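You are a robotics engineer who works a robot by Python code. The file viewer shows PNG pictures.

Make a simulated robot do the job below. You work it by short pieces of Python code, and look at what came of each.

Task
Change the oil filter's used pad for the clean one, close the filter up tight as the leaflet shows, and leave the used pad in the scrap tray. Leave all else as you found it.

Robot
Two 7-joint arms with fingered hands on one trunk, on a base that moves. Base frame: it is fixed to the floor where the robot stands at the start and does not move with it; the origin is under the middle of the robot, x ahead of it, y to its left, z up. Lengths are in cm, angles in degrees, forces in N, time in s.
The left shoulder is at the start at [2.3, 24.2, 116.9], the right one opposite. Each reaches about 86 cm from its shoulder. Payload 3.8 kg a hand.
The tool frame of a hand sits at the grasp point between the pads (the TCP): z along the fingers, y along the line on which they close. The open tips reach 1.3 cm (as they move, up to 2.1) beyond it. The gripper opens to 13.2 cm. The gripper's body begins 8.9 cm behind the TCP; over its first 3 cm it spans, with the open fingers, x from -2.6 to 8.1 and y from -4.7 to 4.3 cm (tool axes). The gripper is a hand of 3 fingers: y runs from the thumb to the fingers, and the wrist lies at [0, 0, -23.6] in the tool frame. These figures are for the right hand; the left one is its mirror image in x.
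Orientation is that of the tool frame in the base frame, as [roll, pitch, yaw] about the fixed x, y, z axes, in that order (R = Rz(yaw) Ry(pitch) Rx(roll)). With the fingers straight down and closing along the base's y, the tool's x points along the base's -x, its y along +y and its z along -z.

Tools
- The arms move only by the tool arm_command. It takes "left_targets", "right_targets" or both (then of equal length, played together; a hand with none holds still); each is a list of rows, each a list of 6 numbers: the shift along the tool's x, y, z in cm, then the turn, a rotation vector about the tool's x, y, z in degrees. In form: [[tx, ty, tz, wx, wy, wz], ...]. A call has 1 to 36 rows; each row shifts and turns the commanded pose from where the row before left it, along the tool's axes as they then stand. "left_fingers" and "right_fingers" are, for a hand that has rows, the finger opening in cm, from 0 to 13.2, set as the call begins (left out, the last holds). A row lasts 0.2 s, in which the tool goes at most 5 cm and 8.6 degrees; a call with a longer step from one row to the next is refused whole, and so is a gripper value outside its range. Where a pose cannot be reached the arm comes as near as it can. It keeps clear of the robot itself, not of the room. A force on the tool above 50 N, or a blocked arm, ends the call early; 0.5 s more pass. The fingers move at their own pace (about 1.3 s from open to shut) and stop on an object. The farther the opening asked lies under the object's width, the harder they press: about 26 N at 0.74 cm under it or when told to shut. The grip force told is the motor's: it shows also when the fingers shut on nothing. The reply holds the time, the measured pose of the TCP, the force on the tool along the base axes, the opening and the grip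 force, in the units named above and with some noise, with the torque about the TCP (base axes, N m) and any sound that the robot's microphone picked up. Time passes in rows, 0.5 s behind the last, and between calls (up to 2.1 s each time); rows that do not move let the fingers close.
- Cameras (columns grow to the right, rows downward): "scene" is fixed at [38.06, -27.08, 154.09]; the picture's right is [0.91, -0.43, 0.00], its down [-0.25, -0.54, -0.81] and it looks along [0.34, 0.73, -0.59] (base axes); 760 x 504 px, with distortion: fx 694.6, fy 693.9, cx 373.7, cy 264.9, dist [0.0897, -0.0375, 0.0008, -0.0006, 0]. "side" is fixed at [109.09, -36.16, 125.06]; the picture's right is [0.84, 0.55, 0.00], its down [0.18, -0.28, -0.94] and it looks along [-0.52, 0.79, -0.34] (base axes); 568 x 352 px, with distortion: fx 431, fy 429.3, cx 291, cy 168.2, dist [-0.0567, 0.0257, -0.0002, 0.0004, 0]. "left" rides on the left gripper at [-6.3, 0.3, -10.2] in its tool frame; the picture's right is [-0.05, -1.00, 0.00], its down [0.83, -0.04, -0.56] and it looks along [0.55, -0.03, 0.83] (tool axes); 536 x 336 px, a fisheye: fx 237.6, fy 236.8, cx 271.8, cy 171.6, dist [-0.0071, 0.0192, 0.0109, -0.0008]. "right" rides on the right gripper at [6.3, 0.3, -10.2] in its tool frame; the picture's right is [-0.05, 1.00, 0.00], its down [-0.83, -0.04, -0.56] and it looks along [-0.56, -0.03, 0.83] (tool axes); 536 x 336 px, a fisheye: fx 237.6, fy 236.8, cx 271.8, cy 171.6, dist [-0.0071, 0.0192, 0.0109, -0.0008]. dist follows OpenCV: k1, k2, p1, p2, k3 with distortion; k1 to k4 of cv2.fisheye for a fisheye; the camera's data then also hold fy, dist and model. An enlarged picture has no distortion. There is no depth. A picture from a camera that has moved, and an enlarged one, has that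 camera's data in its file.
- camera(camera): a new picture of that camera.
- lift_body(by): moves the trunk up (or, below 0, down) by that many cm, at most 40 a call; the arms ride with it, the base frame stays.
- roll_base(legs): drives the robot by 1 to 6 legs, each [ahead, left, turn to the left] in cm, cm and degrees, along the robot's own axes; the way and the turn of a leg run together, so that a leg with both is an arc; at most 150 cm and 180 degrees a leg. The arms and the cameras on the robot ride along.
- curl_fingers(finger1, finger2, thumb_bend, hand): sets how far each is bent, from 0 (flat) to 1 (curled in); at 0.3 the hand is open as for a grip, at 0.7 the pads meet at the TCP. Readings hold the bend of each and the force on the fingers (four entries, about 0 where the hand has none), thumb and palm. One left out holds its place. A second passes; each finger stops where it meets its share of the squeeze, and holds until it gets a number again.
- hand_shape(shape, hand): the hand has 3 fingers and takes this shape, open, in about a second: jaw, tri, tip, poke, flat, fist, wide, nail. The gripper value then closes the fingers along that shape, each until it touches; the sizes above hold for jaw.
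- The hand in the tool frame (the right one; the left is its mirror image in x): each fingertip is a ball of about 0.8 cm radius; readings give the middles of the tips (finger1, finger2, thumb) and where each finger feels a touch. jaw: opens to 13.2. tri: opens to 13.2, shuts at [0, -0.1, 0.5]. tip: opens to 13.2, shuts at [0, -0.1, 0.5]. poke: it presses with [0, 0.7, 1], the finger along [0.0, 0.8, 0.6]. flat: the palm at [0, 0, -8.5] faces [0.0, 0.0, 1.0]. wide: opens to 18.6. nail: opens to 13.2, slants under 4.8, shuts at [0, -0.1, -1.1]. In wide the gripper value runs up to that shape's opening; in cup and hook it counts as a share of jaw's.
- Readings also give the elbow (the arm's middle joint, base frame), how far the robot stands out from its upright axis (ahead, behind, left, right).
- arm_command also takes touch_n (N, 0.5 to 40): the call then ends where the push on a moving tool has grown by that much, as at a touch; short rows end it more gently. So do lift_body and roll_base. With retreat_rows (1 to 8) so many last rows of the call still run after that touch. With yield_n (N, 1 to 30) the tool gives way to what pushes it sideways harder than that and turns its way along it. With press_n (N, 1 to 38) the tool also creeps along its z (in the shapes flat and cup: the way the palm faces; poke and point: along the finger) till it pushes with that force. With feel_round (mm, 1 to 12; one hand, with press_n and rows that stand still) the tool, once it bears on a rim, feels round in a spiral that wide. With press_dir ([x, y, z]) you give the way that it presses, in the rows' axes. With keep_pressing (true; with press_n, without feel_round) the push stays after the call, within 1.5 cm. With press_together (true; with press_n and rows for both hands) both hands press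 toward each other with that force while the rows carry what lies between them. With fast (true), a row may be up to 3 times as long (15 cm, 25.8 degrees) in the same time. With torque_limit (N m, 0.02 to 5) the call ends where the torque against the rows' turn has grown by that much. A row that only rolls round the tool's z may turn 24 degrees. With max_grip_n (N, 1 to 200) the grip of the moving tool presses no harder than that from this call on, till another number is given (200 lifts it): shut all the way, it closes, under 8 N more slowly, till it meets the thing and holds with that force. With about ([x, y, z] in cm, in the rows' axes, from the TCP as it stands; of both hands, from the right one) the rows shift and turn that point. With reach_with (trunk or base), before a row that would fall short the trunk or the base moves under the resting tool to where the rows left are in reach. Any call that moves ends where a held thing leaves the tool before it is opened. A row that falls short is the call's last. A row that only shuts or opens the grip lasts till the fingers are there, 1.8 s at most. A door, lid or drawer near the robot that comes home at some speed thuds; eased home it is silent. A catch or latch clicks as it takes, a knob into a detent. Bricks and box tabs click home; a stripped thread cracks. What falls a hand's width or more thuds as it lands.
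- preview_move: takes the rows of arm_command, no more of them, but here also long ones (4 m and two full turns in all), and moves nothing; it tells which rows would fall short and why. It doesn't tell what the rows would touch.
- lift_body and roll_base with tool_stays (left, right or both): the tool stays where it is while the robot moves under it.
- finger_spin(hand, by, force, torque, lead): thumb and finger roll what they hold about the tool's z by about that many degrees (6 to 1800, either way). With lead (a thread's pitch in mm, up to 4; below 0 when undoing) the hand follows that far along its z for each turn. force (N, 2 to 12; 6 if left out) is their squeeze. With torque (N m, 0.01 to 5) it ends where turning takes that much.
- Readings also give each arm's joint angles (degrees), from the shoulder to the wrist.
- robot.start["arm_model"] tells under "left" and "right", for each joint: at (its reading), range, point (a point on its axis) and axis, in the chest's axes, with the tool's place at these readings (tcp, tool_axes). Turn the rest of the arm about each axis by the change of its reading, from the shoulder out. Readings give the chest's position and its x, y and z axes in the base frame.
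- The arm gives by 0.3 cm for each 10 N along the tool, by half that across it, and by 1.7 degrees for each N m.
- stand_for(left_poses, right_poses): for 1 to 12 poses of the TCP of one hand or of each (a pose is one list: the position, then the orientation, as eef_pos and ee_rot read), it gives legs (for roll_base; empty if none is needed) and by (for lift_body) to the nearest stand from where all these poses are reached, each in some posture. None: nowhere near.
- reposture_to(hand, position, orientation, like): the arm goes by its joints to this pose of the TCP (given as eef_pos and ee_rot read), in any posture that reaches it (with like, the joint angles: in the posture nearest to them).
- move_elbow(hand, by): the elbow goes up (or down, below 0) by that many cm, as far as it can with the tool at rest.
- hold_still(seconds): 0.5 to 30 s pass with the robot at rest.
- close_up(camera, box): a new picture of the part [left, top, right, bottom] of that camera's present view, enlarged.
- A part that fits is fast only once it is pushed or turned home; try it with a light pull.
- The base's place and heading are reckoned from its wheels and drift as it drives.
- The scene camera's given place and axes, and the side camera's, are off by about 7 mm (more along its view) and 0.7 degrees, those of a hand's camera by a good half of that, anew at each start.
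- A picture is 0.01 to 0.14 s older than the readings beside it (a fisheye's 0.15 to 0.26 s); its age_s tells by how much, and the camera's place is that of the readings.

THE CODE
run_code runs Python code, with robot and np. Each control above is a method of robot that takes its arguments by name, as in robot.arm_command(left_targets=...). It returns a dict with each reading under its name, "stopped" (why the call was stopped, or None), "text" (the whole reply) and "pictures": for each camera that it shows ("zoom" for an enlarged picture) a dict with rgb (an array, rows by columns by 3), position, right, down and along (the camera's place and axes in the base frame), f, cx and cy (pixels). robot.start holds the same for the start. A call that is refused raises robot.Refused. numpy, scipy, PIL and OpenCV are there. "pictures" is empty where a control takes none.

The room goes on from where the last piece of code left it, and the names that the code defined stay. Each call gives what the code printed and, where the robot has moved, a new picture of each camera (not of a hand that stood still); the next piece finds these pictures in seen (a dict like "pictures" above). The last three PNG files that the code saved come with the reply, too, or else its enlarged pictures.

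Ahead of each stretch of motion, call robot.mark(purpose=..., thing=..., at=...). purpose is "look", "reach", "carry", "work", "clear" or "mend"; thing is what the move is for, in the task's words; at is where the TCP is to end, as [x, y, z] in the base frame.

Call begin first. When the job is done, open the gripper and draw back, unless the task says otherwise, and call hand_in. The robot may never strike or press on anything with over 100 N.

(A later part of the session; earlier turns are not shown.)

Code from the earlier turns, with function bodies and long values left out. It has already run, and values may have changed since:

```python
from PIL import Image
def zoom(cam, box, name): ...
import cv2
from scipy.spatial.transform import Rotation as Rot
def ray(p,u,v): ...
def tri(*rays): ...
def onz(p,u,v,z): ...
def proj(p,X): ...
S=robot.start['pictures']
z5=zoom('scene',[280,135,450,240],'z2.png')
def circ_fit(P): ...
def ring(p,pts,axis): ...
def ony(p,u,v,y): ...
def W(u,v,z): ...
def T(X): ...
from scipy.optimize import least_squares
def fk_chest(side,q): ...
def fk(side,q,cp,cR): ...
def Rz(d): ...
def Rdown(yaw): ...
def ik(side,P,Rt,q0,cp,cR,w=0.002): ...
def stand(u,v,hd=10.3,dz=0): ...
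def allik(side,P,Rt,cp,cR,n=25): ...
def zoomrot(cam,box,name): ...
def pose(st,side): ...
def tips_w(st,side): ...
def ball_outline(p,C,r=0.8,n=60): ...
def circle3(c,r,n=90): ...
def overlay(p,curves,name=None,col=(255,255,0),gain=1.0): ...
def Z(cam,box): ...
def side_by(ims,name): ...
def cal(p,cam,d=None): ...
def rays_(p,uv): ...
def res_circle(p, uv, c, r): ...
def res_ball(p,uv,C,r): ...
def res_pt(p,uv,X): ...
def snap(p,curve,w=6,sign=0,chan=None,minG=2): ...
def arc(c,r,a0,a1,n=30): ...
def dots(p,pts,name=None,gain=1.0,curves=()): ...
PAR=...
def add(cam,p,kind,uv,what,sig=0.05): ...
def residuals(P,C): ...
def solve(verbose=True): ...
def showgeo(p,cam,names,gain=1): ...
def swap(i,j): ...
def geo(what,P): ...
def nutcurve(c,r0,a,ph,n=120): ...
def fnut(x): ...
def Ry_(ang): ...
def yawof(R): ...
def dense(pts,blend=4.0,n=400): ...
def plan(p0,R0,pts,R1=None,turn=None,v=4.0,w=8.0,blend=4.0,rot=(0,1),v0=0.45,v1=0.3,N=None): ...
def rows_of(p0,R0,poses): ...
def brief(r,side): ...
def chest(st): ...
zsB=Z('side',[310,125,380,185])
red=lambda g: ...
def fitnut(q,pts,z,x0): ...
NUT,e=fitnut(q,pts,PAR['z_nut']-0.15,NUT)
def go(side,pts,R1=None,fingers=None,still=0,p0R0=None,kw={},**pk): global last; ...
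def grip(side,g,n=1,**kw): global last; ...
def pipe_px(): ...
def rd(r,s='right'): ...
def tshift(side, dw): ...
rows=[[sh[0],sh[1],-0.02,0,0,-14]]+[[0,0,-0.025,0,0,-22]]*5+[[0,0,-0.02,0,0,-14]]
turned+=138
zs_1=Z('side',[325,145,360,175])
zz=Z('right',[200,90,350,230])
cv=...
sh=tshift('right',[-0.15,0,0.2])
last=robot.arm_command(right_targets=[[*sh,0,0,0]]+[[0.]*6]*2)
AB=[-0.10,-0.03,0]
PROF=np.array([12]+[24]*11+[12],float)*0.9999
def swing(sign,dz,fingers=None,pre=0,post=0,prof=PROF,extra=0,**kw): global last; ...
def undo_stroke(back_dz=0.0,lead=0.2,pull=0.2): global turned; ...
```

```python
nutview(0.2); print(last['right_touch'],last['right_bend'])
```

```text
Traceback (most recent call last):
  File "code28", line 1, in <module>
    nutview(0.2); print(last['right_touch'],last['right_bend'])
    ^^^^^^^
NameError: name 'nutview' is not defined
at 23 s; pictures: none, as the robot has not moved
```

```python
def nutview(dz):
    zs_1=Z('side',[325,142,360,172]); zz=Z('right',[200,90,350,230])
    cv=[nutcurve([66.32,53.42,z+dz],NUT[2],NUT[3],NUT[4]+turned) for z in (PAR['z_nut']-0.15,92.6)]+[circle3([66.32,53.42,91.65],1.78)]
    side_by([overlay(cal(zs_1,'side'),cv),Image.fromarray(zz['rgb'])],'z1.png')
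nutview(0.2); print(last['right_touch'],last['right_bend'])
```

```text
[[0.96, 1.69, 0.6], [-1.05, 2.03, 0.49], [-0.18, -2.02, 0.38]] [0.61, 0.6, 0.6]
at 23 s; pictures: z1.png
```

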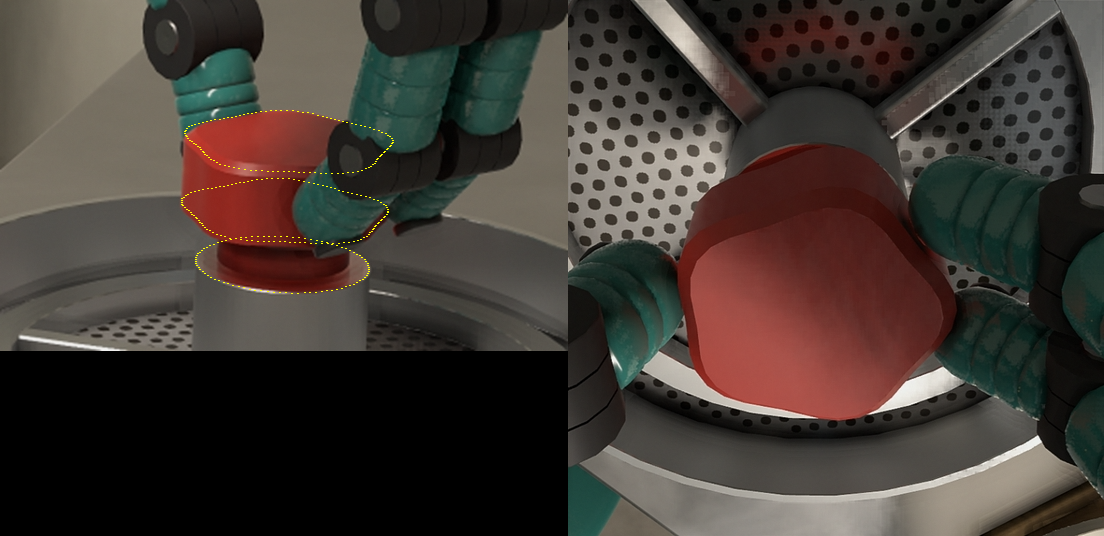

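```python
def swing(sign,dz,fingers=None,pre=0,post=0,prof=PROF,extra=0,head=[],**kw):
    global last
    rows=[[0.]*6]*pre+head+[[0,0,-dz*a/prof.sum(),0,0,sign*a] for a in prof]
    if extra: rows.append([0,0,-extra,0,0,0])
    rows+=[[0.]*6]*post
    if fingers is not None: kw['right_fingers']=fingers
    last=robot.arm_command(right_targets=rows,about=AB,**kw); return last
AB=[-0.15,0,0]
sh=tshift('right',[0.03,-0.06,0])
swing(-1,0.16,head=[[sh[0],sh[1],0,0,0,0]],extra=0.22,post=2,torque_limit=0.6); turned+=288; rd(last); print(last['right_fingertips'],last['right_joint angles'])
nutview(0.35)
```

```text
26.7 None [66.62, 53.46, 94.19] yaw -97.5 F [0.0, 0.81, -4.59] T [-0.03, -0.01, -0.04] gap 3.21 [11.2, 13.9, 0.0, 0.0, 24.9, 0.1] []
[[1.13, 2.17, 0.49], [-1.16, 2.51, 0.53], [-0.02, -2.53, 0.36]] [101.9, 14.3, -74.1, 86.3, 89.7, -89.0, -169.0]
at 27 s; pictures: scene, right, side, z1.png
```

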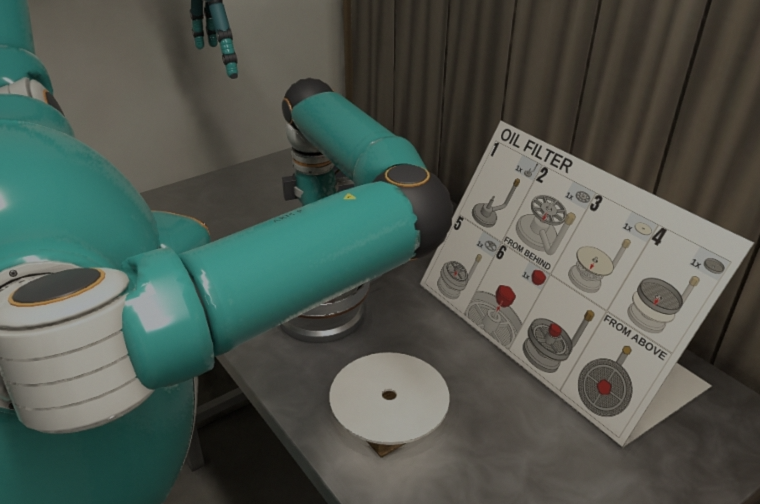

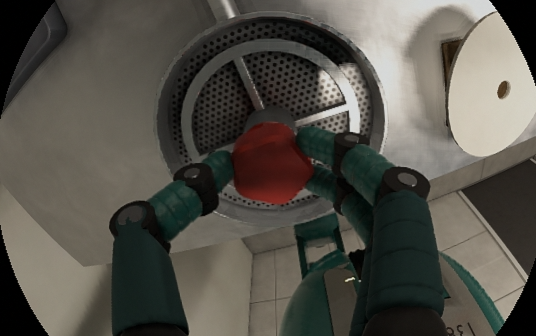

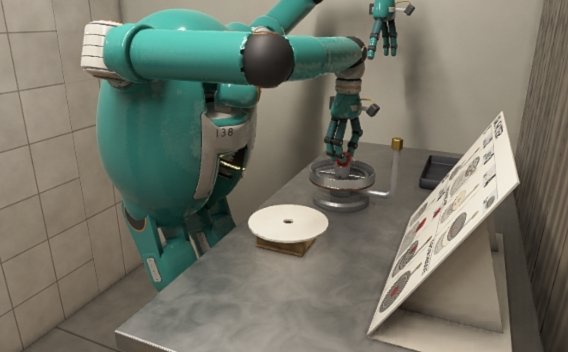

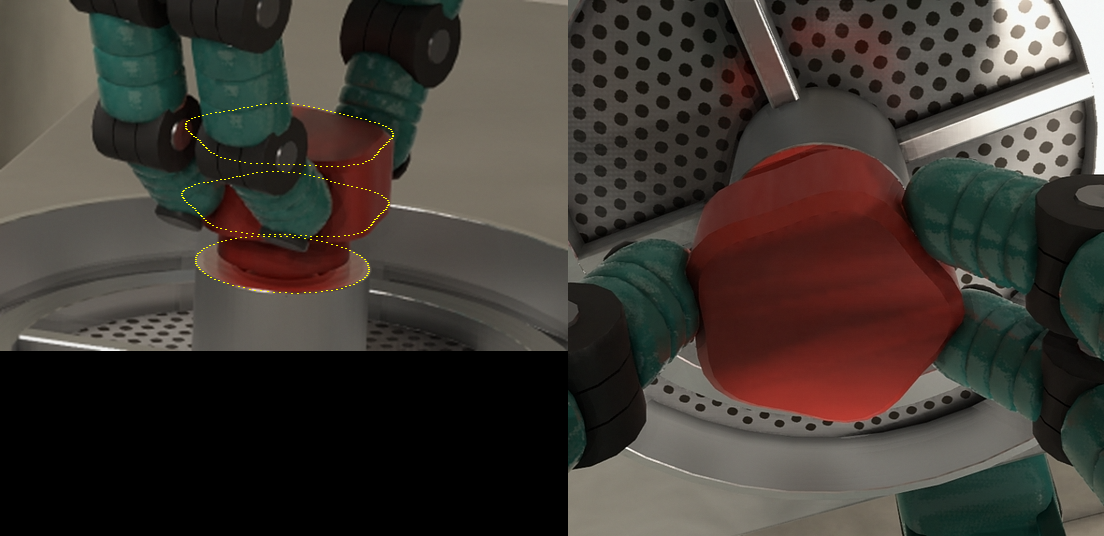

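```python
AB=[0,0,0]
AXR=np.array([66.28,53.47])
def undo_stroke(back_dz,lead=0.16,pull=0.22):
    global turned
    robot.mark(purpose='work',thing="oil filter's red nut",at=[*AXR,last['right_eef_pos'][2]+lead])
    d=AXR-np.array(last['right_eef_pos'][:2]); sh=tshift('right',[d[0],d[1],back_dz])
    swing(+1,0,fingers=5.5,head=[[*sh,0,0,0]]); rd(last)
    grip('right',0,n=1); rd(last); print(last['right_fingertips'])
    swing(-1,lead,extra=pull,post=2,torque_limit=0.6); turned+=288; rd(last); print(last['right_fingertips'],last['right_joint angles'])
undo_stroke(-0.25)
nutview(turned/360*0.2)
```

```text
29.9 None [66.14, 53.34, 94.23] yaw -25.8 F [0.7, -0.2, -0.8] T [-0.01, 0.02, 0.01] gap 5.48 [0.0, 0.0, 0.0, 0.0, 0.0, 0.0] []
31.2 None [66.15, 53.37, 94.19] yaw -25.6 F [0.3, 0.22, 0.03] T [-0.03, -0.03, 0.04] gap 3.36 [8.9, 9.8, 0.1, 0.0, 19.7, 0.0] []
[[1.21, 2.39, 0.47], [-1.23, 2.47, 0.49], [-0.07, -2.66, 0.39]]
34.5 None [66.28, 53.34, 94.29] yaw -97.7 F [2.16, -0.73, -4.46] T [0.0, 0.0, -0.05] gap 3.36 [11.8, 12.7, 0.0, 0.0, 24.3, 0.0] []
[[1.21, 2.39, 0.47], [-1.23, 2.47, 0.49], [-0.07, -2.66, 0.39]] [101.4, 14.0, -73.6, 86.8, 89.2, -89.5, -168.3]
at 35 s; pictures: scene, right, side, z1.png
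```

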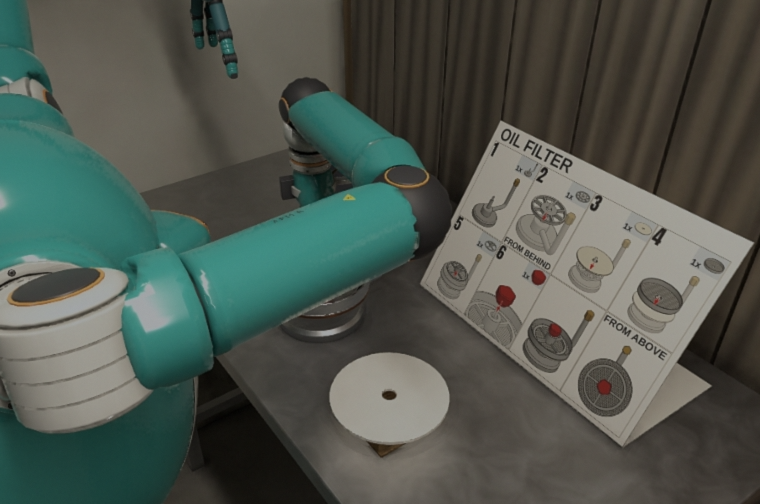

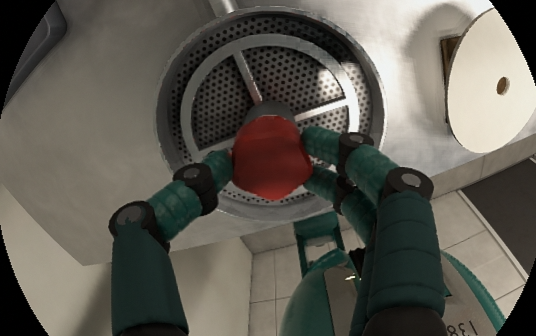

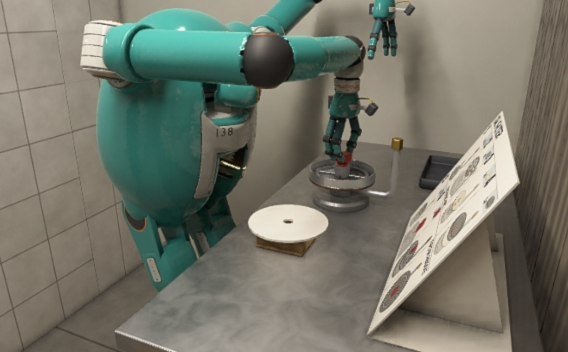

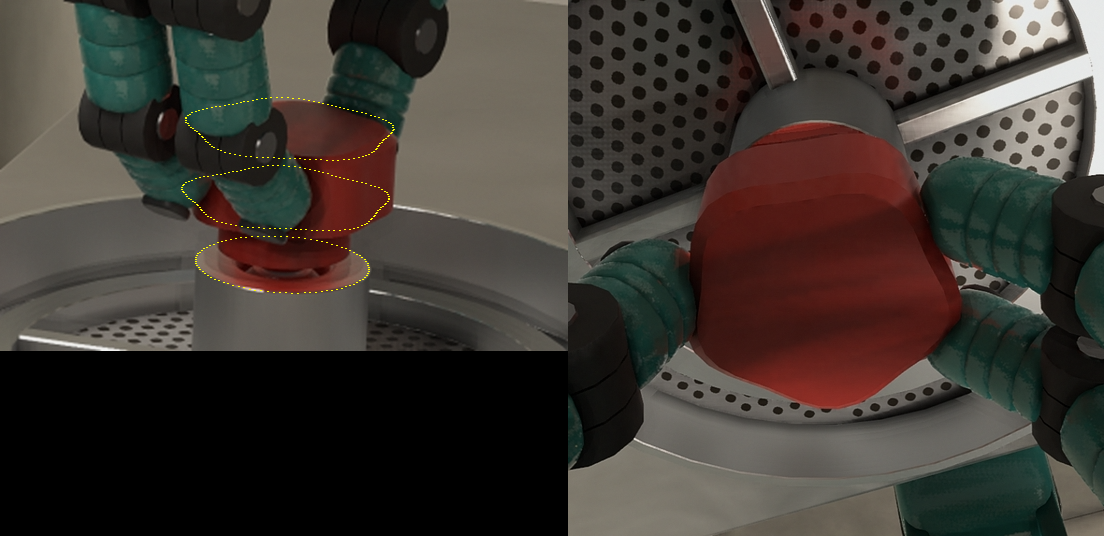

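```python
def nutfit(z0,cam='right',name=None):
    p=Z(cam,[205,95,340,230]); q=cal(p,cam); g=p['rgb'].astype(float)
    m=((g[...,0]>1.5*g[...,1])&(g[...,0]>40)).astype(np.uint8)
    m=cv2.morphologyEx(m,cv2.MORPH_OPEN,np.ones((5,5)))
    cs,_=cv2.findContours(m,cv2.RETR_EXTERNAL,cv2.CHAIN_APPROX_NONE); c=max(cs,key=cv2.contourArea)[:,0].astype(float)
    yc=c[:,1].min()+0.52*np.ptp(c[:,1]); pts=c[c[:,1]>yc][::4]
    best=None
    for ph in (0,18,36,54):
        def f(x):
            X=np.array([q['position']+d*(z0-q['position'][2])/d[2] for d in rays_(q,pts)]); d=X[:,:2]-x[:2]
            return np.linalg.norm(d,axis=1)-(2.06+0.125*np.cos(5*(np.arctan2(d[:,1],d[:,0])-np.radians(x[2]))))
        s=least_squares(f,[*last[cam+'_eef_pos'][:2],ph],loss='soft_l1',f_scale=0.02)
        if best is None or s.cost<best.cost: best=s
    x=best.x; rel=(x[2]-yawof(pose(last,cam)[1])+36)%72-36
    if name: dots(q,pts,name,curves=[nutcurve([x[0],x[1],z0],2.06,0.125,x[2])])
    return x,rel,best.cost
print(nutfit(94.09+0.45,name='z1.png'))
```

```text
(array([66.18, 53.55, 33.96]), np.float64(-12.343130081297431), np.float64(0.07708994460892767))
at 35 s; pictures: z1.png
```

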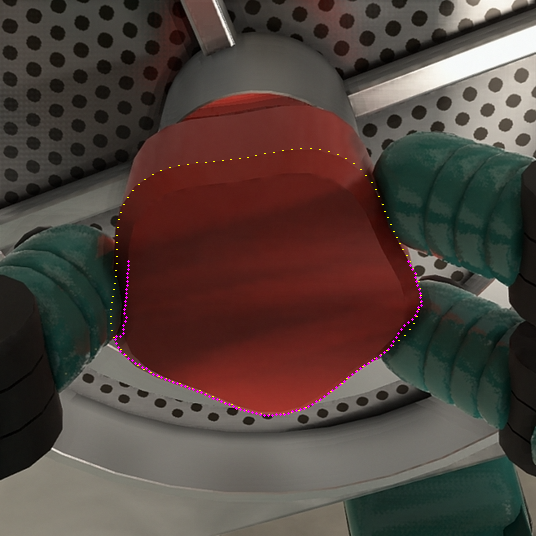

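```python
def prof_of(a):
    n=int(np.ceil(a/23.9+1)); p=np.r_[0.5,np.ones(n-2),0.5]; return p*a/p.sum()
nut_turned=852.0
def undo_stroke(rel,back_dz=-0.2,pull=0.22):
    global nut_turned,turned
    a=288-rel; lead=0.2*a/360*0.95
    robot.mark(purpose='work',thing="oil filter's red nut",at=[*AXR,last['right_eef_pos'][2]+lead])
    d=(AXR-np.array(last['right_eef_pos'][:2]))*0.6; sh=tshift('right',[d[0],d[1],back_dz])
    swing(+1,0,fingers=5.5,head=[[*sh,0,0,0]],prof=prof_of(a)); rd(last)
    grip('right',0,n=1); rd(last)
    a2=min(a,last['right_joint angles'][6]+168)
    swing(-1,lead,extra=pull,post=2,torque_limit=0.6,prof=prof_of(a2)); rd(last); print(last['right_fingertips'],last['right_joint angles'])
    x,r,c=nutfit(94.09+(nut_turned+a2)/360*0.2); nut_turned+=a2+r; turned=nut_turned; print('nut',x,round(r,1),round(c,2),'total',round(nut_turned))
    return r
rel=undo_stroke(-12.3)
nutview(nut_turned/360*0.2)
```

```text
37.9 None [66.23, 53.35, 94.39] yaw -37.8 F [0.6, 0.1, 0.4] T [-0.01, -0.01, 0.0] gap 5.47 [0.0, 0.0, 0.0, 0.0, 0.1, 0.0] []
39.8 None [66.07, 53.48, 94.31] yaw -37.5 F [-0.41, 0.06, 0.23] T [-0.04, -0.06, 0.04] gap 3.41 [12.9, 10.6, 0.0, 0.0, 23.9, 0.1] []
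43.3 None [66.22, 53.54, 94.46] yaw -97.6 F [1.71, 2.09, -3.94] T [-0.02, 0.01, -0.02] gap 3.36 [12.9, 11.1, 0.0, 0.0, 25.2, 0.1] []
[[1.21, 2.46, 0.48], [-1.24, 2.39, 0.49], [0.0, -2.5, 0.42]] [101.5, 14.1, -73.2, 86.8, 89.6, -89.8, -168.4]
nut [66.4  53.39 35.32] -11.1 0.09 total 1141
at 43 s; pictures: scene, side, z1.png
```

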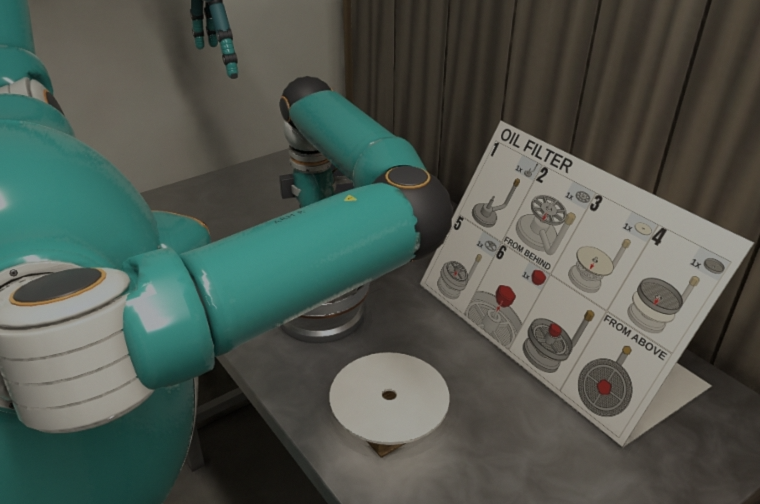

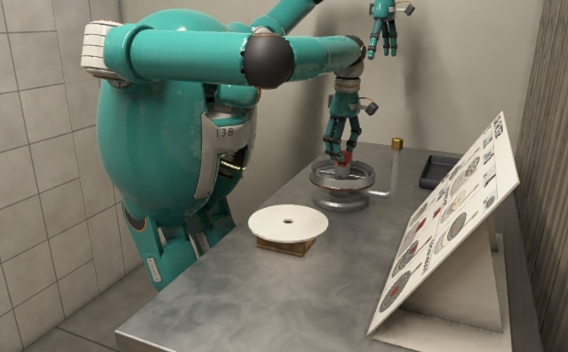

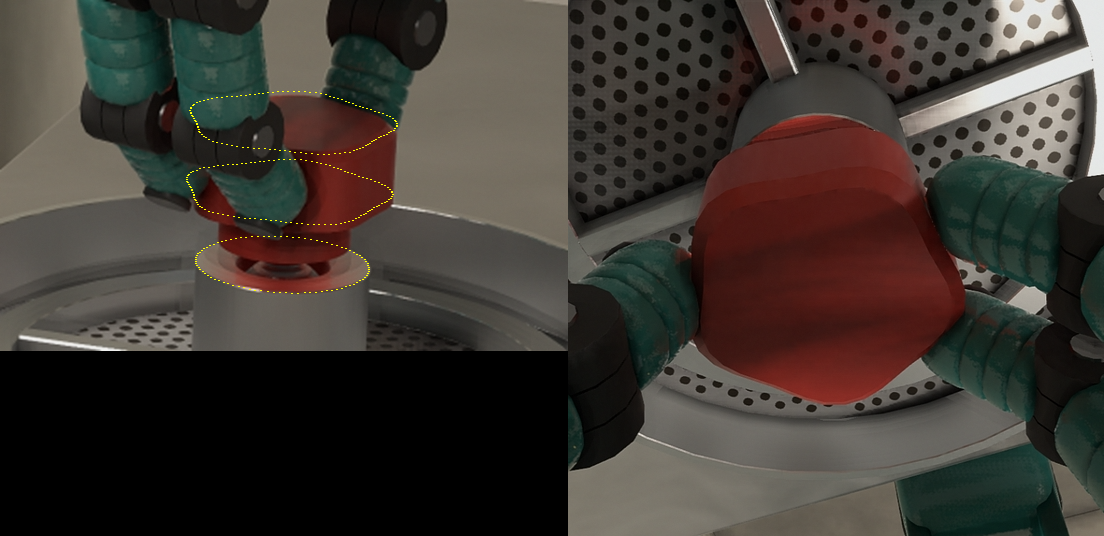

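```python
PITCH=0.15
def undo_stroke(rel,pull=0.25):
    global nut_turned,turned
    a=288-rel; lead=PITCH*a/360
    zt=93.8+PITCH*nut_turned/360
    robot.mark(purpose='work',thing="oil filter's red nut",at=[*AXR,zt+lead])
    d=(AXR-np.array(last['right_eef_pos'][:2]))*0.6
    zc=last['right_eef_pos'][2]-last['right_mean force'][2]*0.045   # commanded height, from the pull
    sh=tshift('right',[d[0],d[1],zt-zc])
    swing(+1,0,fingers=5.5,head=[[*sh,0,0,0]],prof=prof_of(a)); rd(last)
    grip('right',0,n=1); rd(last)
    a2=min(a,last['right_joint angles'][6]+168)
    swing(-1,lead,extra=pull,post=2,torque_limit=0.6,prof=prof_of(a2)); rd(last); print(last['right_fingertips'],last['right_joint angles'])
    x,r,c=nutfit(94.09+(nut_turned+a2)/360*PITCH); nut_turned+=a2+r; turned=nut_turned; print('nut',x,round(r,1),round(c,2),'total',round(nut_turned))
    return r
for i in range(2):
    rel=undo_stroke(np.clip(rel,-15,15))
    if last['stopped'] or last['right_mean force'][2]>-1.8: break
nutview(nut_turned/360*PITCH)
```

```text
47.3 None [66.22, 53.43, 94.27] yaw -36.9 F [-0.2, -0.3, 0.1] T [0.01, -0.02, 0.03] gap 5.46 [0.0, 0.0, 0.0, 0.1, 0.0, 0.1] []
49.3 None [66.07, 53.5, 94.28] yaw -36.8 F [0.09, 0.68, -0.07] T [0.0, -0.01, 0.03] gap 3.45 [10.8, 12.1, 0.1, 0.0, 23.8, 0.0] []
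52.8 None [66.28, 53.4, 94.39] yaw -97.7 F [1.24, 1.94, -5.08] T [-0.05, -0.05, 0.0] gap 3.41 [9.9, 11.8, 0.1, 0.0, 23.8, 0.0] []
[[1.21, 2.28, 0.54], [-1.16, 2.37, 0.5], [-0.01, -2.66, 0.41]] [101.4, 14.3, -73.2, 87.2, 89.2, -89.8, -168.1]
nut [ 66.23  53.38 -29.25] -3.6 0.06 total 1436
56.7 None [66.27, 53.34, 94.74] yaw -29.5 F [-0.6, -0.4, -0.1] T [0.03, 0.02, 0.0] gap 5.53 [0.0, 0.1, 0.0, 0.0, 0.0, 0.0] []
58.0 None [66.17, 53.36, 94.57] yaw -29.4 F [0.02, -0.21, 0.18] T [-0.02, -0.04, -0.02] gap 3.59 [6.8, 4.4, 0.0, 0.0, 12.4, 0.1] []
61.6 None [66.34, 53.49, 94.97] yaw -97.9 F [-0.08, -0.48, -0.76] T [0.01, 0.0, -0.04] gap 3.43 [9.8, 7.4, 0.1, 0.0, 16.9, 0.0] []
[[1.15, 2.5, 0.41], [-1.2, 2.34, 0.53], [0.01, -2.56, 0.33]] [102.3, 14.1, -73.6, 86.6, 90.2, -89.6, -168.1]
nut [66.1  53.5  38.43] -7.7 0.08 total 1720
at 62 s; pictures: scene, right, side, z1.png
```

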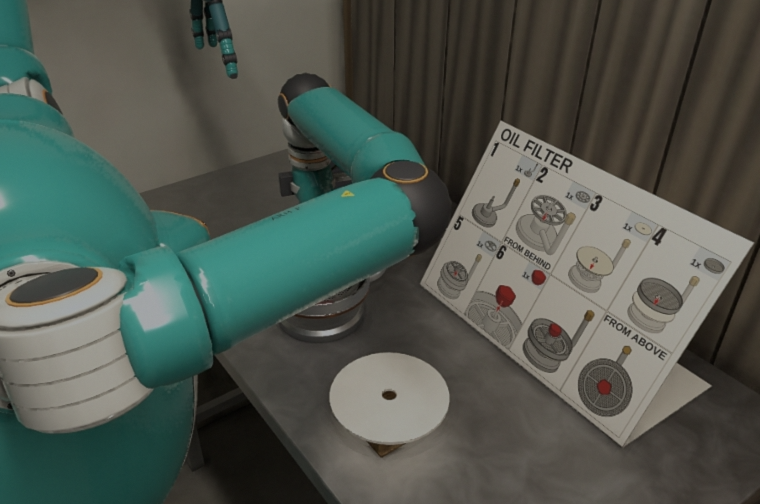

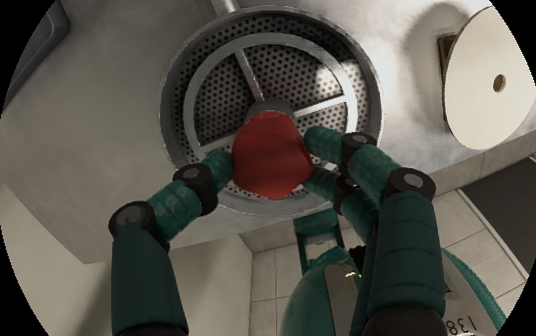

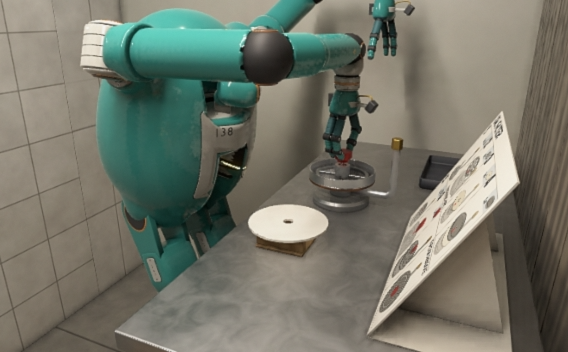

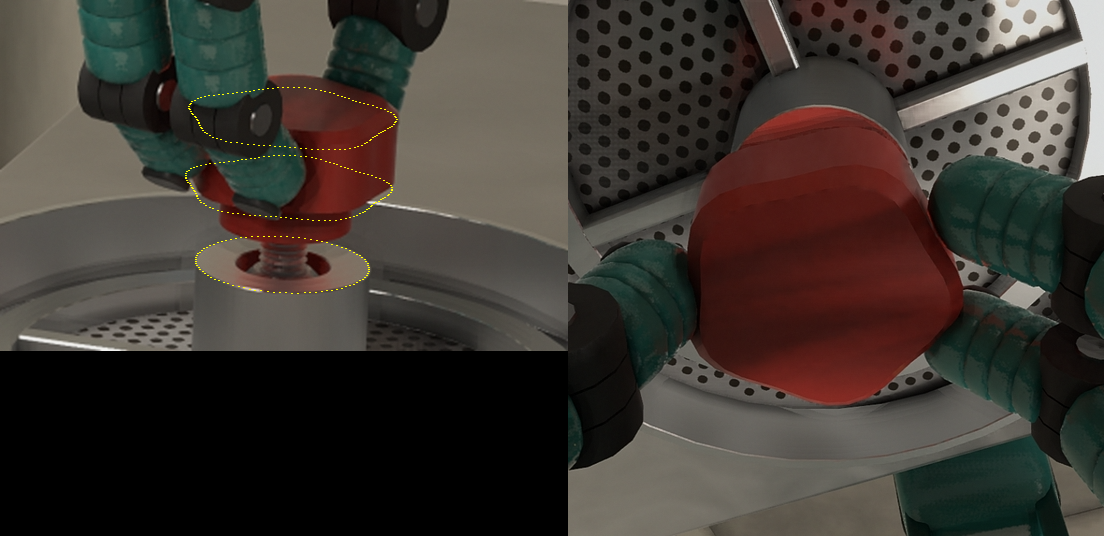

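```python
stNutOff=last; zNutOff=Z('right',[205,95,340,230])
p0,R0=pose(last,'right')
PARK=np.array([66.,3.,101.])
ps=plan(p0,R0,[[p0[0],p0[1],101.],PARK],Ry_(-97.9-45),blend=3.0,rot=(0.15,1),v0=0.2)
rows=rows_of(p0,R0,ps); print(np.array([p for p,_ in ps]))
pv=robot.preview_move(right_targets=rows)['text']; print(pv)
if pv.startswith('every row'):
    robot.mark(purpose='carry',thing="oil filter's red nut",at=list(PARK))
    last=robot.arm_command(right_targets=[[0,0,-0.5,0,0,0],[0,0,-0.7,0,0,0]],touch_n=5); rd(last)
    if not last['stopped'] and last['right_force'][2]>-3:
        go('right',[[p0[0],p0[1],101.],PARK],Ry_(-97.9-45),blend=3.0,rot=(0.15,1),v0=0.3); brief(last,'right')
zf2=Z('scene',[255,225,405,345]); zs2=Z('side',[300,130,410,220])
side_by([Image.fromarray(zf2['rgb']),Image.fromarray(zs2['rgb'])],'z1.png')
```

```text
[[ 66.34  53.49  96.47]
 [ 66.34  53.29  99.35]
 [ 66.32  50.05 101.  ]
 [ 66.29  46.05 101.  ]
 [ 66.26  42.06 101.  ]
 [ 66.24  38.06 101.  ]
 [ 66.21  34.06 101.  ]
 [ 66.18  30.07 101.  ]
 [ 66.16  26.07 101.  ]
 [ 66.13  22.08 101.  ]
 [ 66.1   18.08 101.  ]
 [ 66.07  14.09 101.  ]
 [ 66.05  10.19 101.  ]
 [ 66.03   7.   101.  ]
 [ 66.01   4.6  101.  ]
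 [ 66.     3.   101.  ]]
every row is in reach
right fingertips at the last pose, as now bent (base frame): [[64.6, 0.5, 100.2], [63.2, 2.5, 100.2], [67.9, 4.5, 100.3]]
62.5 None [66.18, 53.48, 96.01] yaw -98.0 F [-0.3, 0.4, 0.0] T [-0.01, 0.0, 0.05] gap 3.43 [9.8, 7.4, 0.0, 0.0, 17.0, 0.0] []
t 67.1 stopped None
  right eef_pos [66.13, 3.17, 100.7]
  right ee_rot [179.8, 0.5, -53.4]
  right force [0.6, 0.0, -0.3]
  right torque [-0.03, 0.01, -0.02]
  right finger_gap 3.5
  right gripper_force 18.3
  right finger forces [10.1, 6.7, 0.1, 0.0, 17.3, 0.1]
  right fingertips [[1.15, 2.5, 0.41], [-1.2, 2.47, 0.4], [0.05, -2.58, 0.34]]
  right joint angles [37.2, 75.9, -2.9, 118.7, 90.8, -115.2, -172.3]
  right elbow [44.71, -13.56, 111.49]
  * right_touch [[1.12, 1.98, 0.45], [-0.84, 2.04, 0.45], [0.07, -2.02, 0.4]]
  * right joints allow a turn about the tool's z of [340.0, 0.0]
  yaw -143.4 chest [28.94, 40.09, 117.17]
at 67 s; pictures: scene, right, side, z1.png
```

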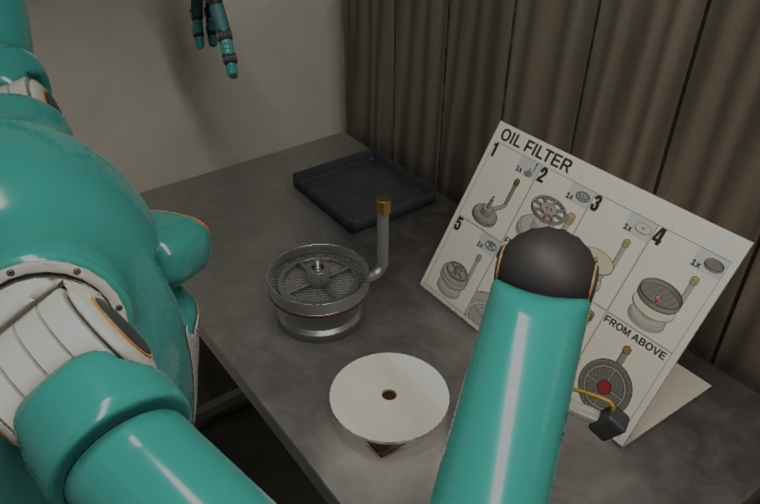

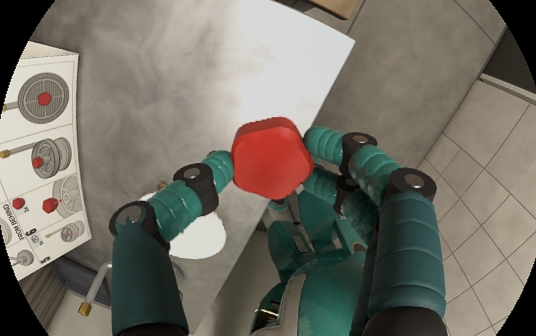

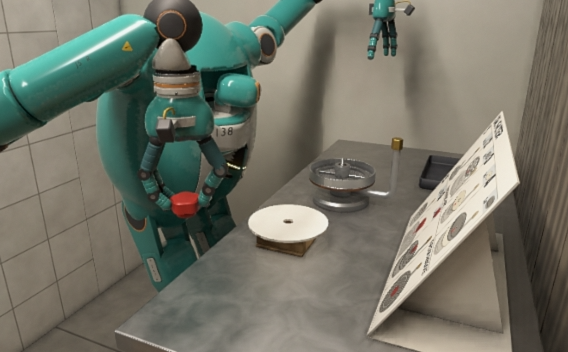

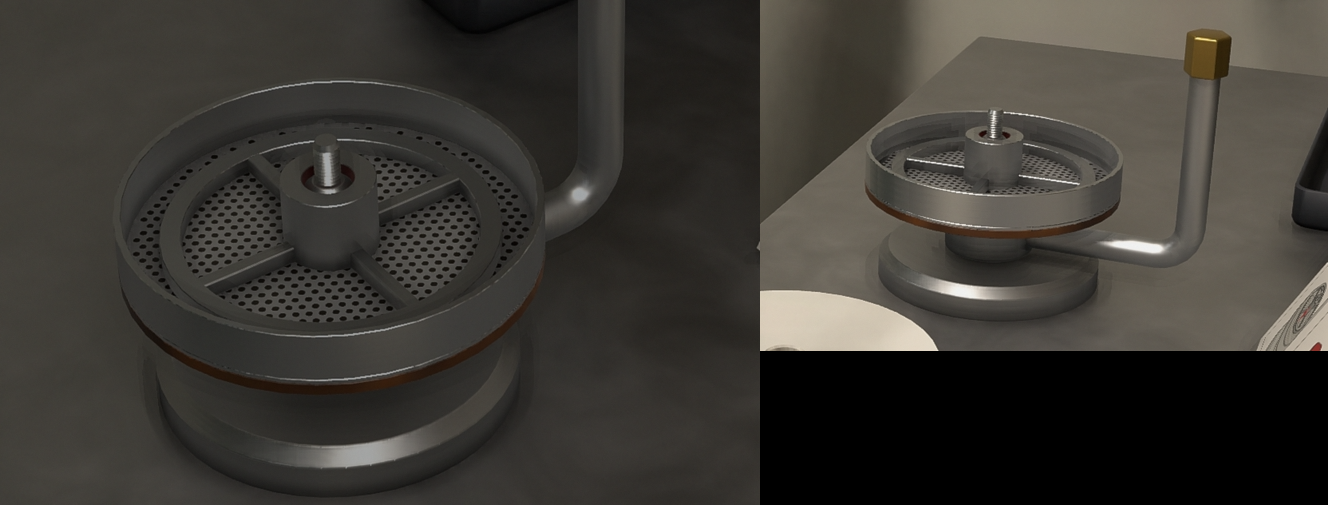

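```python
za=Z('scene',[303,250,335,290]); zb=Z('side',[328,152,358,182]); zc=Z('left',[428,60,468,100]); zd=Z('side',[160,180,215,230])
side_by([Image.fromarray(np.clip(za['rgb']*1.8,0,255).astype(np.uint8)),Image.fromarray(zb['rgb'])],'z1.png')
side_by([Image.fromarray(zc['rgb']),Image.fromarray(zd['rgb'])],'z2.png')
print(last['left_eef_pos'],last['left_ee_rot'],last['robot x, y, heading'])
```

```text
[61.99, 83.36, 115.73] [180.0, -0.1, -179.1] [29.74, 39.79, 0.8]
at 67 s; pictures: z1.png, z2.png
```

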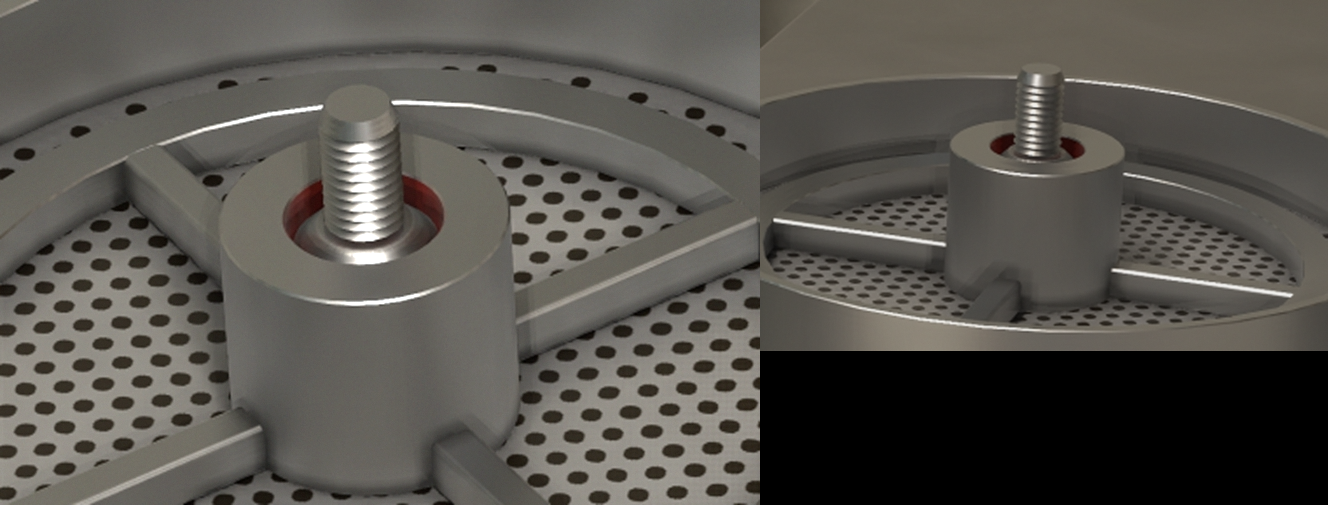

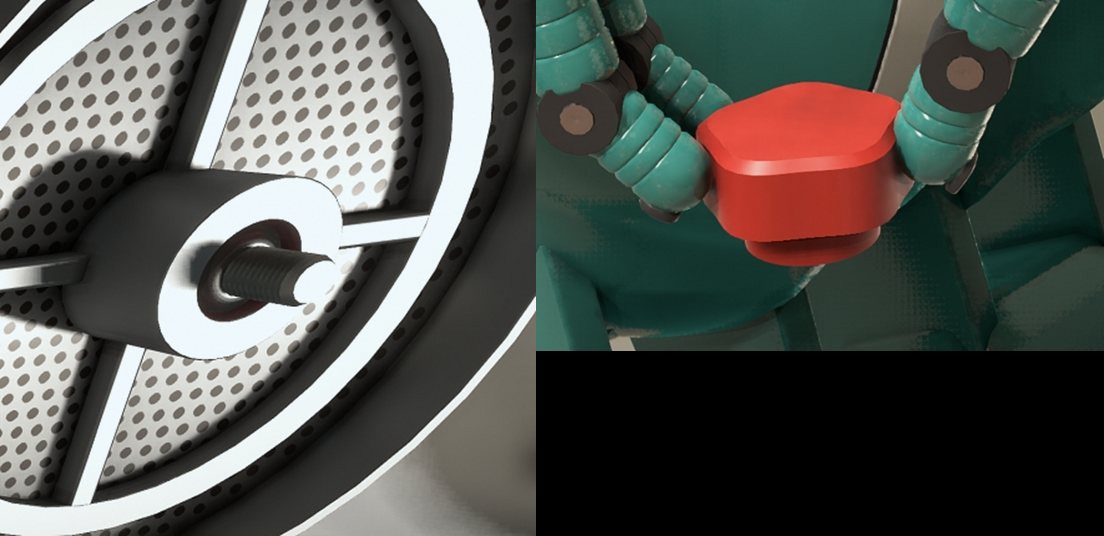

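```python
PAR.update(z_tip=93.4,z_hub=91.65,r_hub=1.78,r_bore=1.0,tx=66.3,ty=53.45)
tipf=lambda P: np.array([P['tx'],P['ty'],P['z_tip']])
hubf=lambda P: ([P['gx'],P['gy'],P['z_hub']],P['r_hub'])
boref=lambda P: ([P['gx'],P['gy'],P['z_hub']],P['r_bore'])
add('scene',za,'pt',(357,103),tipf,0.02); add('side',zb,'pt',(280,69),tipf,0.02); add('left',zc,'pt',(317,281),tipf,0.08)
add('scene',za,'circ',[(220,225),(511,208),(368,305)],hubf,0.02); add('scene',za,'circ',[(283,220),(444,214),(365,265)],boref,0.02)
add('side',zb,'circ',[(190,143),(364,152),(277,175)],hubf,0.02)
add('left',zc,'circ',[(158,310),(300,176),(342,220),(195,359)],hubf,0.08)
solve()
O=np.array([66.3,53.44])
zt=PAR['z_tab']; c5=cal(z5,'scene')
for nm,(u,v) in dict(a=(60,248),b=(320,455),c=(694,318)).items(): print('tray foot',nm,T(onz(c5,u,v,zt)))
for zz_ in (84.5,84.8): print(zz_,[T(onz(c5,u,v,zz_)) for u,v in [(180,155),(300,118),(480,122),(640,222),(620,300),(400,385),(250,367),(100,240)]])
cS=cal(S['scene'],'scene'); print('edge',[T(onz(cS,u,v,zt)) for u,v in [(104,204),(200,325),(338,503)]])
p0,R0=pose(last,'left')
ps=plan(p0,R0,[[66.3,53.45,100],[66.3,53.45,91.25]],Ry_(145),rot=(0,0.8),blend=6)
rows=rows_of(p0,R0,ps); print(len(rows)); print(robot.preview_move(left_targets=rows)['text'])
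```

```text
{'fx': ((66.37), (0.05)), 'fy': ((53.4), (0.08)), 'z_rim': ((90.59), (0.12)), 'r_rim': ((7.96), (0.05)), 'z_ring': ((89.47), (0.14)), 'r_ring': ((6.31), (0.05)), 'px': ((66.85), (0.07)), 'py': ((29.17), (0.16)), 'z_pad': ((86.63), (0.14)), 'r_pad': ((7.96), (0.04)), 'r_hole': ((1.07), (0.03)), 'rT': ((0.81), (0.02)), 'rF': ((0.71), (0.02)), 'z_nut': ((94.24), (0.11)), 'z_tab': ((82.29), (0.17)), 'r_base': ((6.99), (0.06)), 'qx': ((78.5), (0.09)), 'qy': ((55.71), (0.16)), 'z_pipe': ((99.67), (0.12)), 'sx': ((66.33), (0.05)), 'sy': ((53.45), (0.06)), 'gx': ((66.3), (0.04)), 'gy': ((53.44), (0.06)), 'z_tip': ((93.35), (0.11)), 'z_hub': ((91.64), (0.12)), 'r_hub': ((1.79), (0.02)), 'r_bore': ((0.99), (0.03)), 'tx': ((66.28), (0.05)), 'ty': ((53.42), (0.08))}
{'left': array([-0.  ,  0.25, -0.04,  0.1 , -0.15,  0.33]), 'right': array([ 0.06, -0.02,  0.01,  0.09,  0.34,  0.15]), 'scene': array([ 0.14, -0.03, -1.97,  0.11, -0.09, -0.19]), 'side': array([ 0.41, -0.75,  0.12, -0.11,  0.23, -0.78])}
[('right', 'ball', 2.4), ('right', 'ball', 1.6), ('right', 'ball', 1.7), ('left', 'ball', 0.5), ('left', 'ball', 0.7), ('left', 'ball', 0.8), ('scene', 'rim', 0.7), ('side', 'rim', 3.3), ('scene', 'ring', 0.6), ('scene', 'base', 0.7), ('side', 'base', 1.7), ('scene', 'pad', 0.7), ('side', 'pad', 0.2), ('scene', 'hole', 1.6), ('scene', 'nut', 0.8), ('side', 'nut', 0.7), ('scene', 'pipe', 0.1), ('side', 'pipe', 0.2), ('side', 'pt', 0.2), ('side', 'pt', 0.4), ('side', 'pt', 1.2), ('scene', 'pt', 0.6), ('scene', 'pt', 0.3), ('scene', 'pt', 0.1), ('right', 'ball', 1.6), ('right', 'ball', 1.2), ('right', 'ball', 5.4), ('right', 'ring', 1.6), ('right', 'rim', 1.2), ('left', 'ring', 1.7), ('right', 'nut', 0.8), ('right', 'hole', 1.0), ('right', 'pad', 0.2), ('scene', 'pt', 0.3), ('side',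 'pt', 0.4), ('left', 'pt', 0.3), ('scene', 'circ', 0.4), ('scene', 'circ', 0.5), ('side', 'circ', 0.3), ('left', 'circ', 0.4)]
tray foot a [17.15 38.47 82.29]
tray foot b [17.35 16.8  82.29]
tray foot c [37.5  16.39 82.29]
84.5 [array([24.51, 39.48, 84.5 ]), array([31.32, 39.36, 84.5 ]), array([38.28, 33.96, 84.5 ]), array([38.48, 21.7 , 84.5 ]), array([33.36, 16.69, 84.5 ]), array([21.31, 16.53, 84.5 ]), array([16.87, 21.41, 84.5 ]), array([17.2, 34.6, 84.5])]
84.8 [array([24.22, 38.99, 84.8 ]), array([31.01, 38.87, 84.8 ]), array([37.94, 33.49, 84.8 ]), array([38.13, 21.28, 84.8 ]), array([33.03, 16.3 , 84.8 ]), array([21.04, 16.14, 84.8 ]), array([16.62, 21.  , 84.8 ]), array([16.94, 34.13, 84.8 ])]
edge [array([-17.21,  53.73,  82.29]), array([-16.97,   8.62,  82.29]), array([-16.76, -31.24,  82.29])]
13
left hand would fall short: row 9, 10, 11, 12, 13 (row 9: joint 1, 2 at its end (1 is at the shoulder); short by 1.6 cm and 2.0 degrees; another posture of the arm reaches the last pose; with reach_with the robot looks for a place from which the rows are in reach)
left fingertips at the last pose, as now bent (base frame): [[61.0, 58.7, 90.8], [59.7, 56.7, 90.8], [72.6, 49.2, 90.9]]
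at 67 s; pictures: scene, side
```

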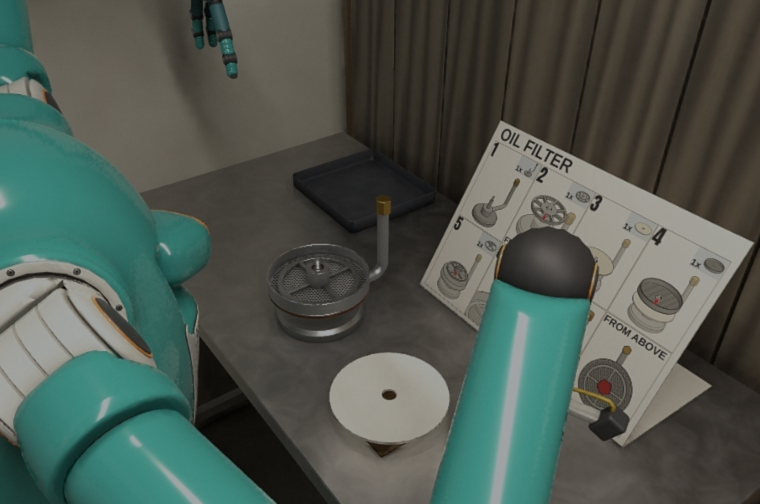

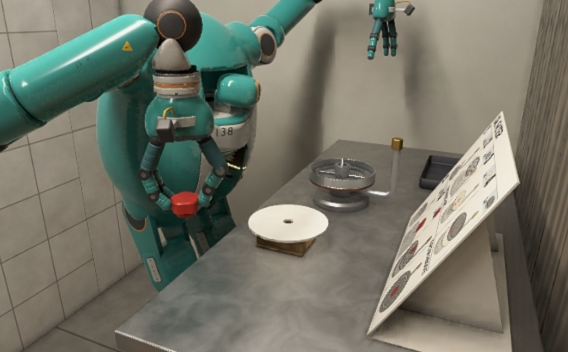

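```python
cp,cR=chest(last); qL=np.array(last['left_joint angles'])
Ptar=np.array([66.3,53.45,101.])
for like in ([100,45,-78,112,-85,85,45],[90,42,-65,112,-92,95,45],[110,45,-92,112,-78,72,45]):
    q,e=ik('left',Ptar,Ry_(145),np.array(like,float),cp,cR,w=0.01); print(q.round(0),round(e,3))
    for s in np.linspace(0,1,7):
        p,R,pts=fk('left',qL+(q-qL)*s,cp,cR); print('   tcp',T(p).round(0),'tilt',round(np.degrees(np.arccos(-R[2,2]))),'elbow',T(pts[3]).round(0))
for pt in [(0,0,88),(-3,20.5,84),(7,33,85),(-4,36,85),(27.5,27.8,84),(-3.8,-24,86.5)]:
    q,e=ik('left',W(*pt),Ry_(145),np.array([95,50,-80,105,-90,80,30.]),cp,cR,w=0.01); print(pt,q.round(0),round(e,2),T(fk('left',q,cp,cR)[2][3]).round(0))
```

```text
[101.  62. -74. 122. -78.  87.  46.] 0.006
code38:6: RuntimeWarning: invalid value encountered in arccos
  p,R,pts=fk('left',qL+(q-qL)*s,cp,cR); print('   tcp',T(p).round(0),'tilt',round(np.degrees(np.arccos(-R[2,2]))),'elbow',T(pts[3]).round(0))
Traceback (most recent call last):
  File "code38", line 6, in <module>
    p,R,pts=fk('left',qL+(q-qL)*s,cp,cR); print('   tcp',T(p).round(0),'tilt',round(np.degrees(np.arccos(-R[2,2]))),'elbow',T(pts[3]).round(0))
                                                                              ~~~~~^^^^^^^^^^^^^^^^^^^^^^^^^^^^^^^^
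ValueError: cannot convert float NaN to integer
at 67 s; pictures: none, as the robot has not moved
```

```python
tilt=lambda R: float(np.degrees(np.arccos(np.clip(-R[2,2]/np.linalg.norm(R[:,2]),-1,1))))
for like in ([100,45,-78,112,-85,85,45],[90,42,-65,112,-92,95,45],[110,45,-92,112,-78,72,45]):
    q,e=ik('left',Ptar,Ry_(145),np.array(like,float),cp,cR,w=0.01); print(q.round(0),round(e,3))
    for s in np.linspace(0,1,7):
        p,R,pts=fk('left',qL+(q-qL)*s,cp,cR); print('   tcp',T(p).round(0),'tilt',round(tilt(R)),'elbow',T(pts[3]).round(0))
for pt in [(0,0,88),(-3,20.5,84),(7,33,85),(-4,36,85),(27.5,27.8,84),(-3.8,-24,86.5)]:
    q,e=ik('left',W(*pt),Ry_(145),np.array([95,50,-80,105,-90,80,30.]),cp,cR,w=0.01); print(pt,q.round(0),round(e,2),T(fk('left',q,cp,cR)[2][3]).round(0))
```

```text
[101.  62. -74. 122. -78.  87.  46.] 0.006
   tcp [  1.  30. 116.] tilt 0 elbow [-25.  44. 134.]
   tcp [  2.  29. 111.] tilt 6 elbow [-24.  46. 129.]
   tcp [  3.  25. 108.] tilt 11 elbow [-20.  46. 125.]
   tcp [  4.  18. 105.] tilt 14 elbow [-15.  44. 122.]
   tcp [  4.  11. 103.] tilt 13 elbow [-10.  41. 121.]
   tcp [  2.   5. 102.] tilt 8 elbow [ -6.  36. 122.]
   tcp [  0.   0. 101.] tilt 0 elbow [ -2.  30. 125.]
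[ 89.  58. -59. 121. -82.  98.  47.] 0.006
   tcp [  1.  30. 116.] tilt 0 elbow [-25.  44. 134.]
   tcp [  2.  29. 111.] tilt 6 elbow [-23.  46. 129.]
   tcp [  3.  26. 107.] tilt 10 elbow [-20.  46. 124.]
   tcp [  3.  20. 104.] tilt 12 elbow [-15.  44. 120.]
   tcp [  3.  13. 102.] tilt 11 elbow [-10.  41. 118.]
   tcp [  2.   6. 102.] tilt 7 elbow [ -5.  36. 118.]
   tcp [  0.   0. 101.] tilt 0 elbow [ -2.  30. 120.]
[114.  64. -90. 122. -73.  77.  43.] 0.006
   tcp [  1.  30. 116.] tilt 0 elbow [-25.  44. 134.]
   tcp [  2.  29. 111.] tilt 8 elbow [-24.  46. 129.]
   tcp [  4.  24. 108.] tilt 14 elbow [-20.  46. 125.]
   tcp [  5.  17. 105.] tilt 16 elbow [-15.  44. 123.]
   tcp [  4.   9. 103.] tilt 15 elbow [-10.  40. 123.]
   tcp [  2.   3. 102.] tilt 10 elbow [ -6.  35. 126.]
   tcp [  0.   0. 101.] tilt 0 elbow [ -4.  29. 131.]
(0, 0, 88) [ 89.  57. -83. 121. -96.  77.  48.] 0.01 [ -1.  29. 118.]
(-3, 20.5, 84) [  77.   92.  -91.  133. -103.   62.   25.] 0.02 [-15.  44. 122.]
(7, 33, 85) [ 76.  96. -90. 105. -85.  60. -12.] 0.02 [-16.  45. 123.]
(-4, 36, 85) [  76.  113. -100.  123.  -91.   52.  -11.] 0.03 [-25.  47. 127.]
(27.5, 27.8, 84) [ 80.  55. -77.  39. -83.  77. -36.] 0.1 [ -2.  30. 114.]
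(-3.8, -24, 86.5) [ 98.  14. -83.  87. -94.  80.  57.] 0.01 [ -1.   5. 116.]
at 67 s; pictures: none, as the robot has not moved
```

```python
robot.mark(purpose='reach',thing="oil filter's hold-down spider",at=[66.3,53.45,91.25])
last=robot.reposture_to(hand='left',position=[66.3,53.45,104.],orientation=list(Rot.from_matrix(Ry_(145)).as_euler('xyz',degrees=True)),like=[101,62,-72,121,-76,88,46])
brief(last,'left')
p0,R0=pose(last,'left')
def pv(side,wps):
    p,R=pose(last,side); return robot.preview_move(**{side+'_targets':rows_of(p,R,wps)})['text'].split('\n')[0]
R145=Ry_(145)
if np.linalg.norm(p0-[66.3,53.45,104])<1:
    go('left',[[66.3,53.45,91.25]],R145,fingers=5.8,still=1,v=3.0); brief(last,'left')
stC=last
zlC=Z('left',[140,0,400,250]); zlC2=Z('left',[225,75,325,175]); zcC=Z('scene',[280,225,360,300]); zsC=Z('side',[310,130,380,190])
tc=tips_w(last,'left')
def balls(p,tips): return [ball_outline(p,c,r) for c,r in zip(tips,(.73,.73,.85))]
def ov(p,cam,curves,tips=None,gain=1.0):
    q=cal(p,cam); return overlay(q,list(curves)+(balls(q,tips) if tips is not None else []),gain=gain)
hubc=[circle3(*hubf(PAR)),circle3(*boref(PAR)),circle3(tipf(PAR),0.4)]
side_by([ov(zlC,'left',[circle3(*geo(n,PAR)) for n in('rim','ring')],tc),ov(zlC2,'left',hubc)],'z1.png')
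side_by([ov(zcC,'scene',hubc,tc,1.5),ov(zsC,'side',hubc,tc)],'z2.png')
```

```text
t 70.5 stopped None
  left eef_pos [66.2, 53.49, 103.97]
  left ee_rot [179.9, 0.2, -124.8]
  left force [-0.2, 0.3, 0.5]
  left torque [-0.02, -0.01, -0.02]
  left finger_gap 13.18
  left gripper_force 0.1
  left finger forces [0.0, 0.0, 0.1, 0.0, 0.1, 0.0]
  left fingertips [[-1.17, 7.37, 0.46], [1.16, 7.42, 0.53], [0.01, -7.53, 0.35]]
  left joint angles [102.2, 62.4, -69.5, 120.8, -74.8, 91.5, 45.8]
  left elbow [58.51, 81.74, 126.1]
  * right_touch [[1.12, 2.1, 0.48], [-0.79, 2.0, 0.38], [0.07, -1.99, 0.39]]
  yaw 145.2 chest [28.97, 40.09, 117.11]
t 72.3 stopped None
  left eef_pos [66.23, 53.42, 91.25]
  left ee_rot [-179.9, -0.1, -125.2]
  left force [-0.3, 0.5, 0.0]
  left torque [-0.01, 0.03, 0.02]
  left finger_gap 5.46
  left gripper_force 0.0
  left finger forces [0.0, 0.0, 0.1, 0.1, 0.1, 0.1]
  left fingertips [[-1.21, 3.36, 0.54], [1.18, 3.34, 0.51], [0.05, -3.65, 0.43]]
  left joint angles [89.0, 58.1, -77.2, 122.6, -92.5, 82.2, 47.6]
  left elbow [59.87, 82.16, 119.31]
  * right_touch [[1.11, 2.02, 0.54], [-0.76, 2.01, 0.46], [0.06, -2.0, 0.36]]
  * left joints allow a turn about the tool's z of [220.0, -120.0]
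  yaw 144.8 chest [28.98, 40.08, 117.11]
at 72 s; pictures: scene, left, side, z1.png, z2.png
```

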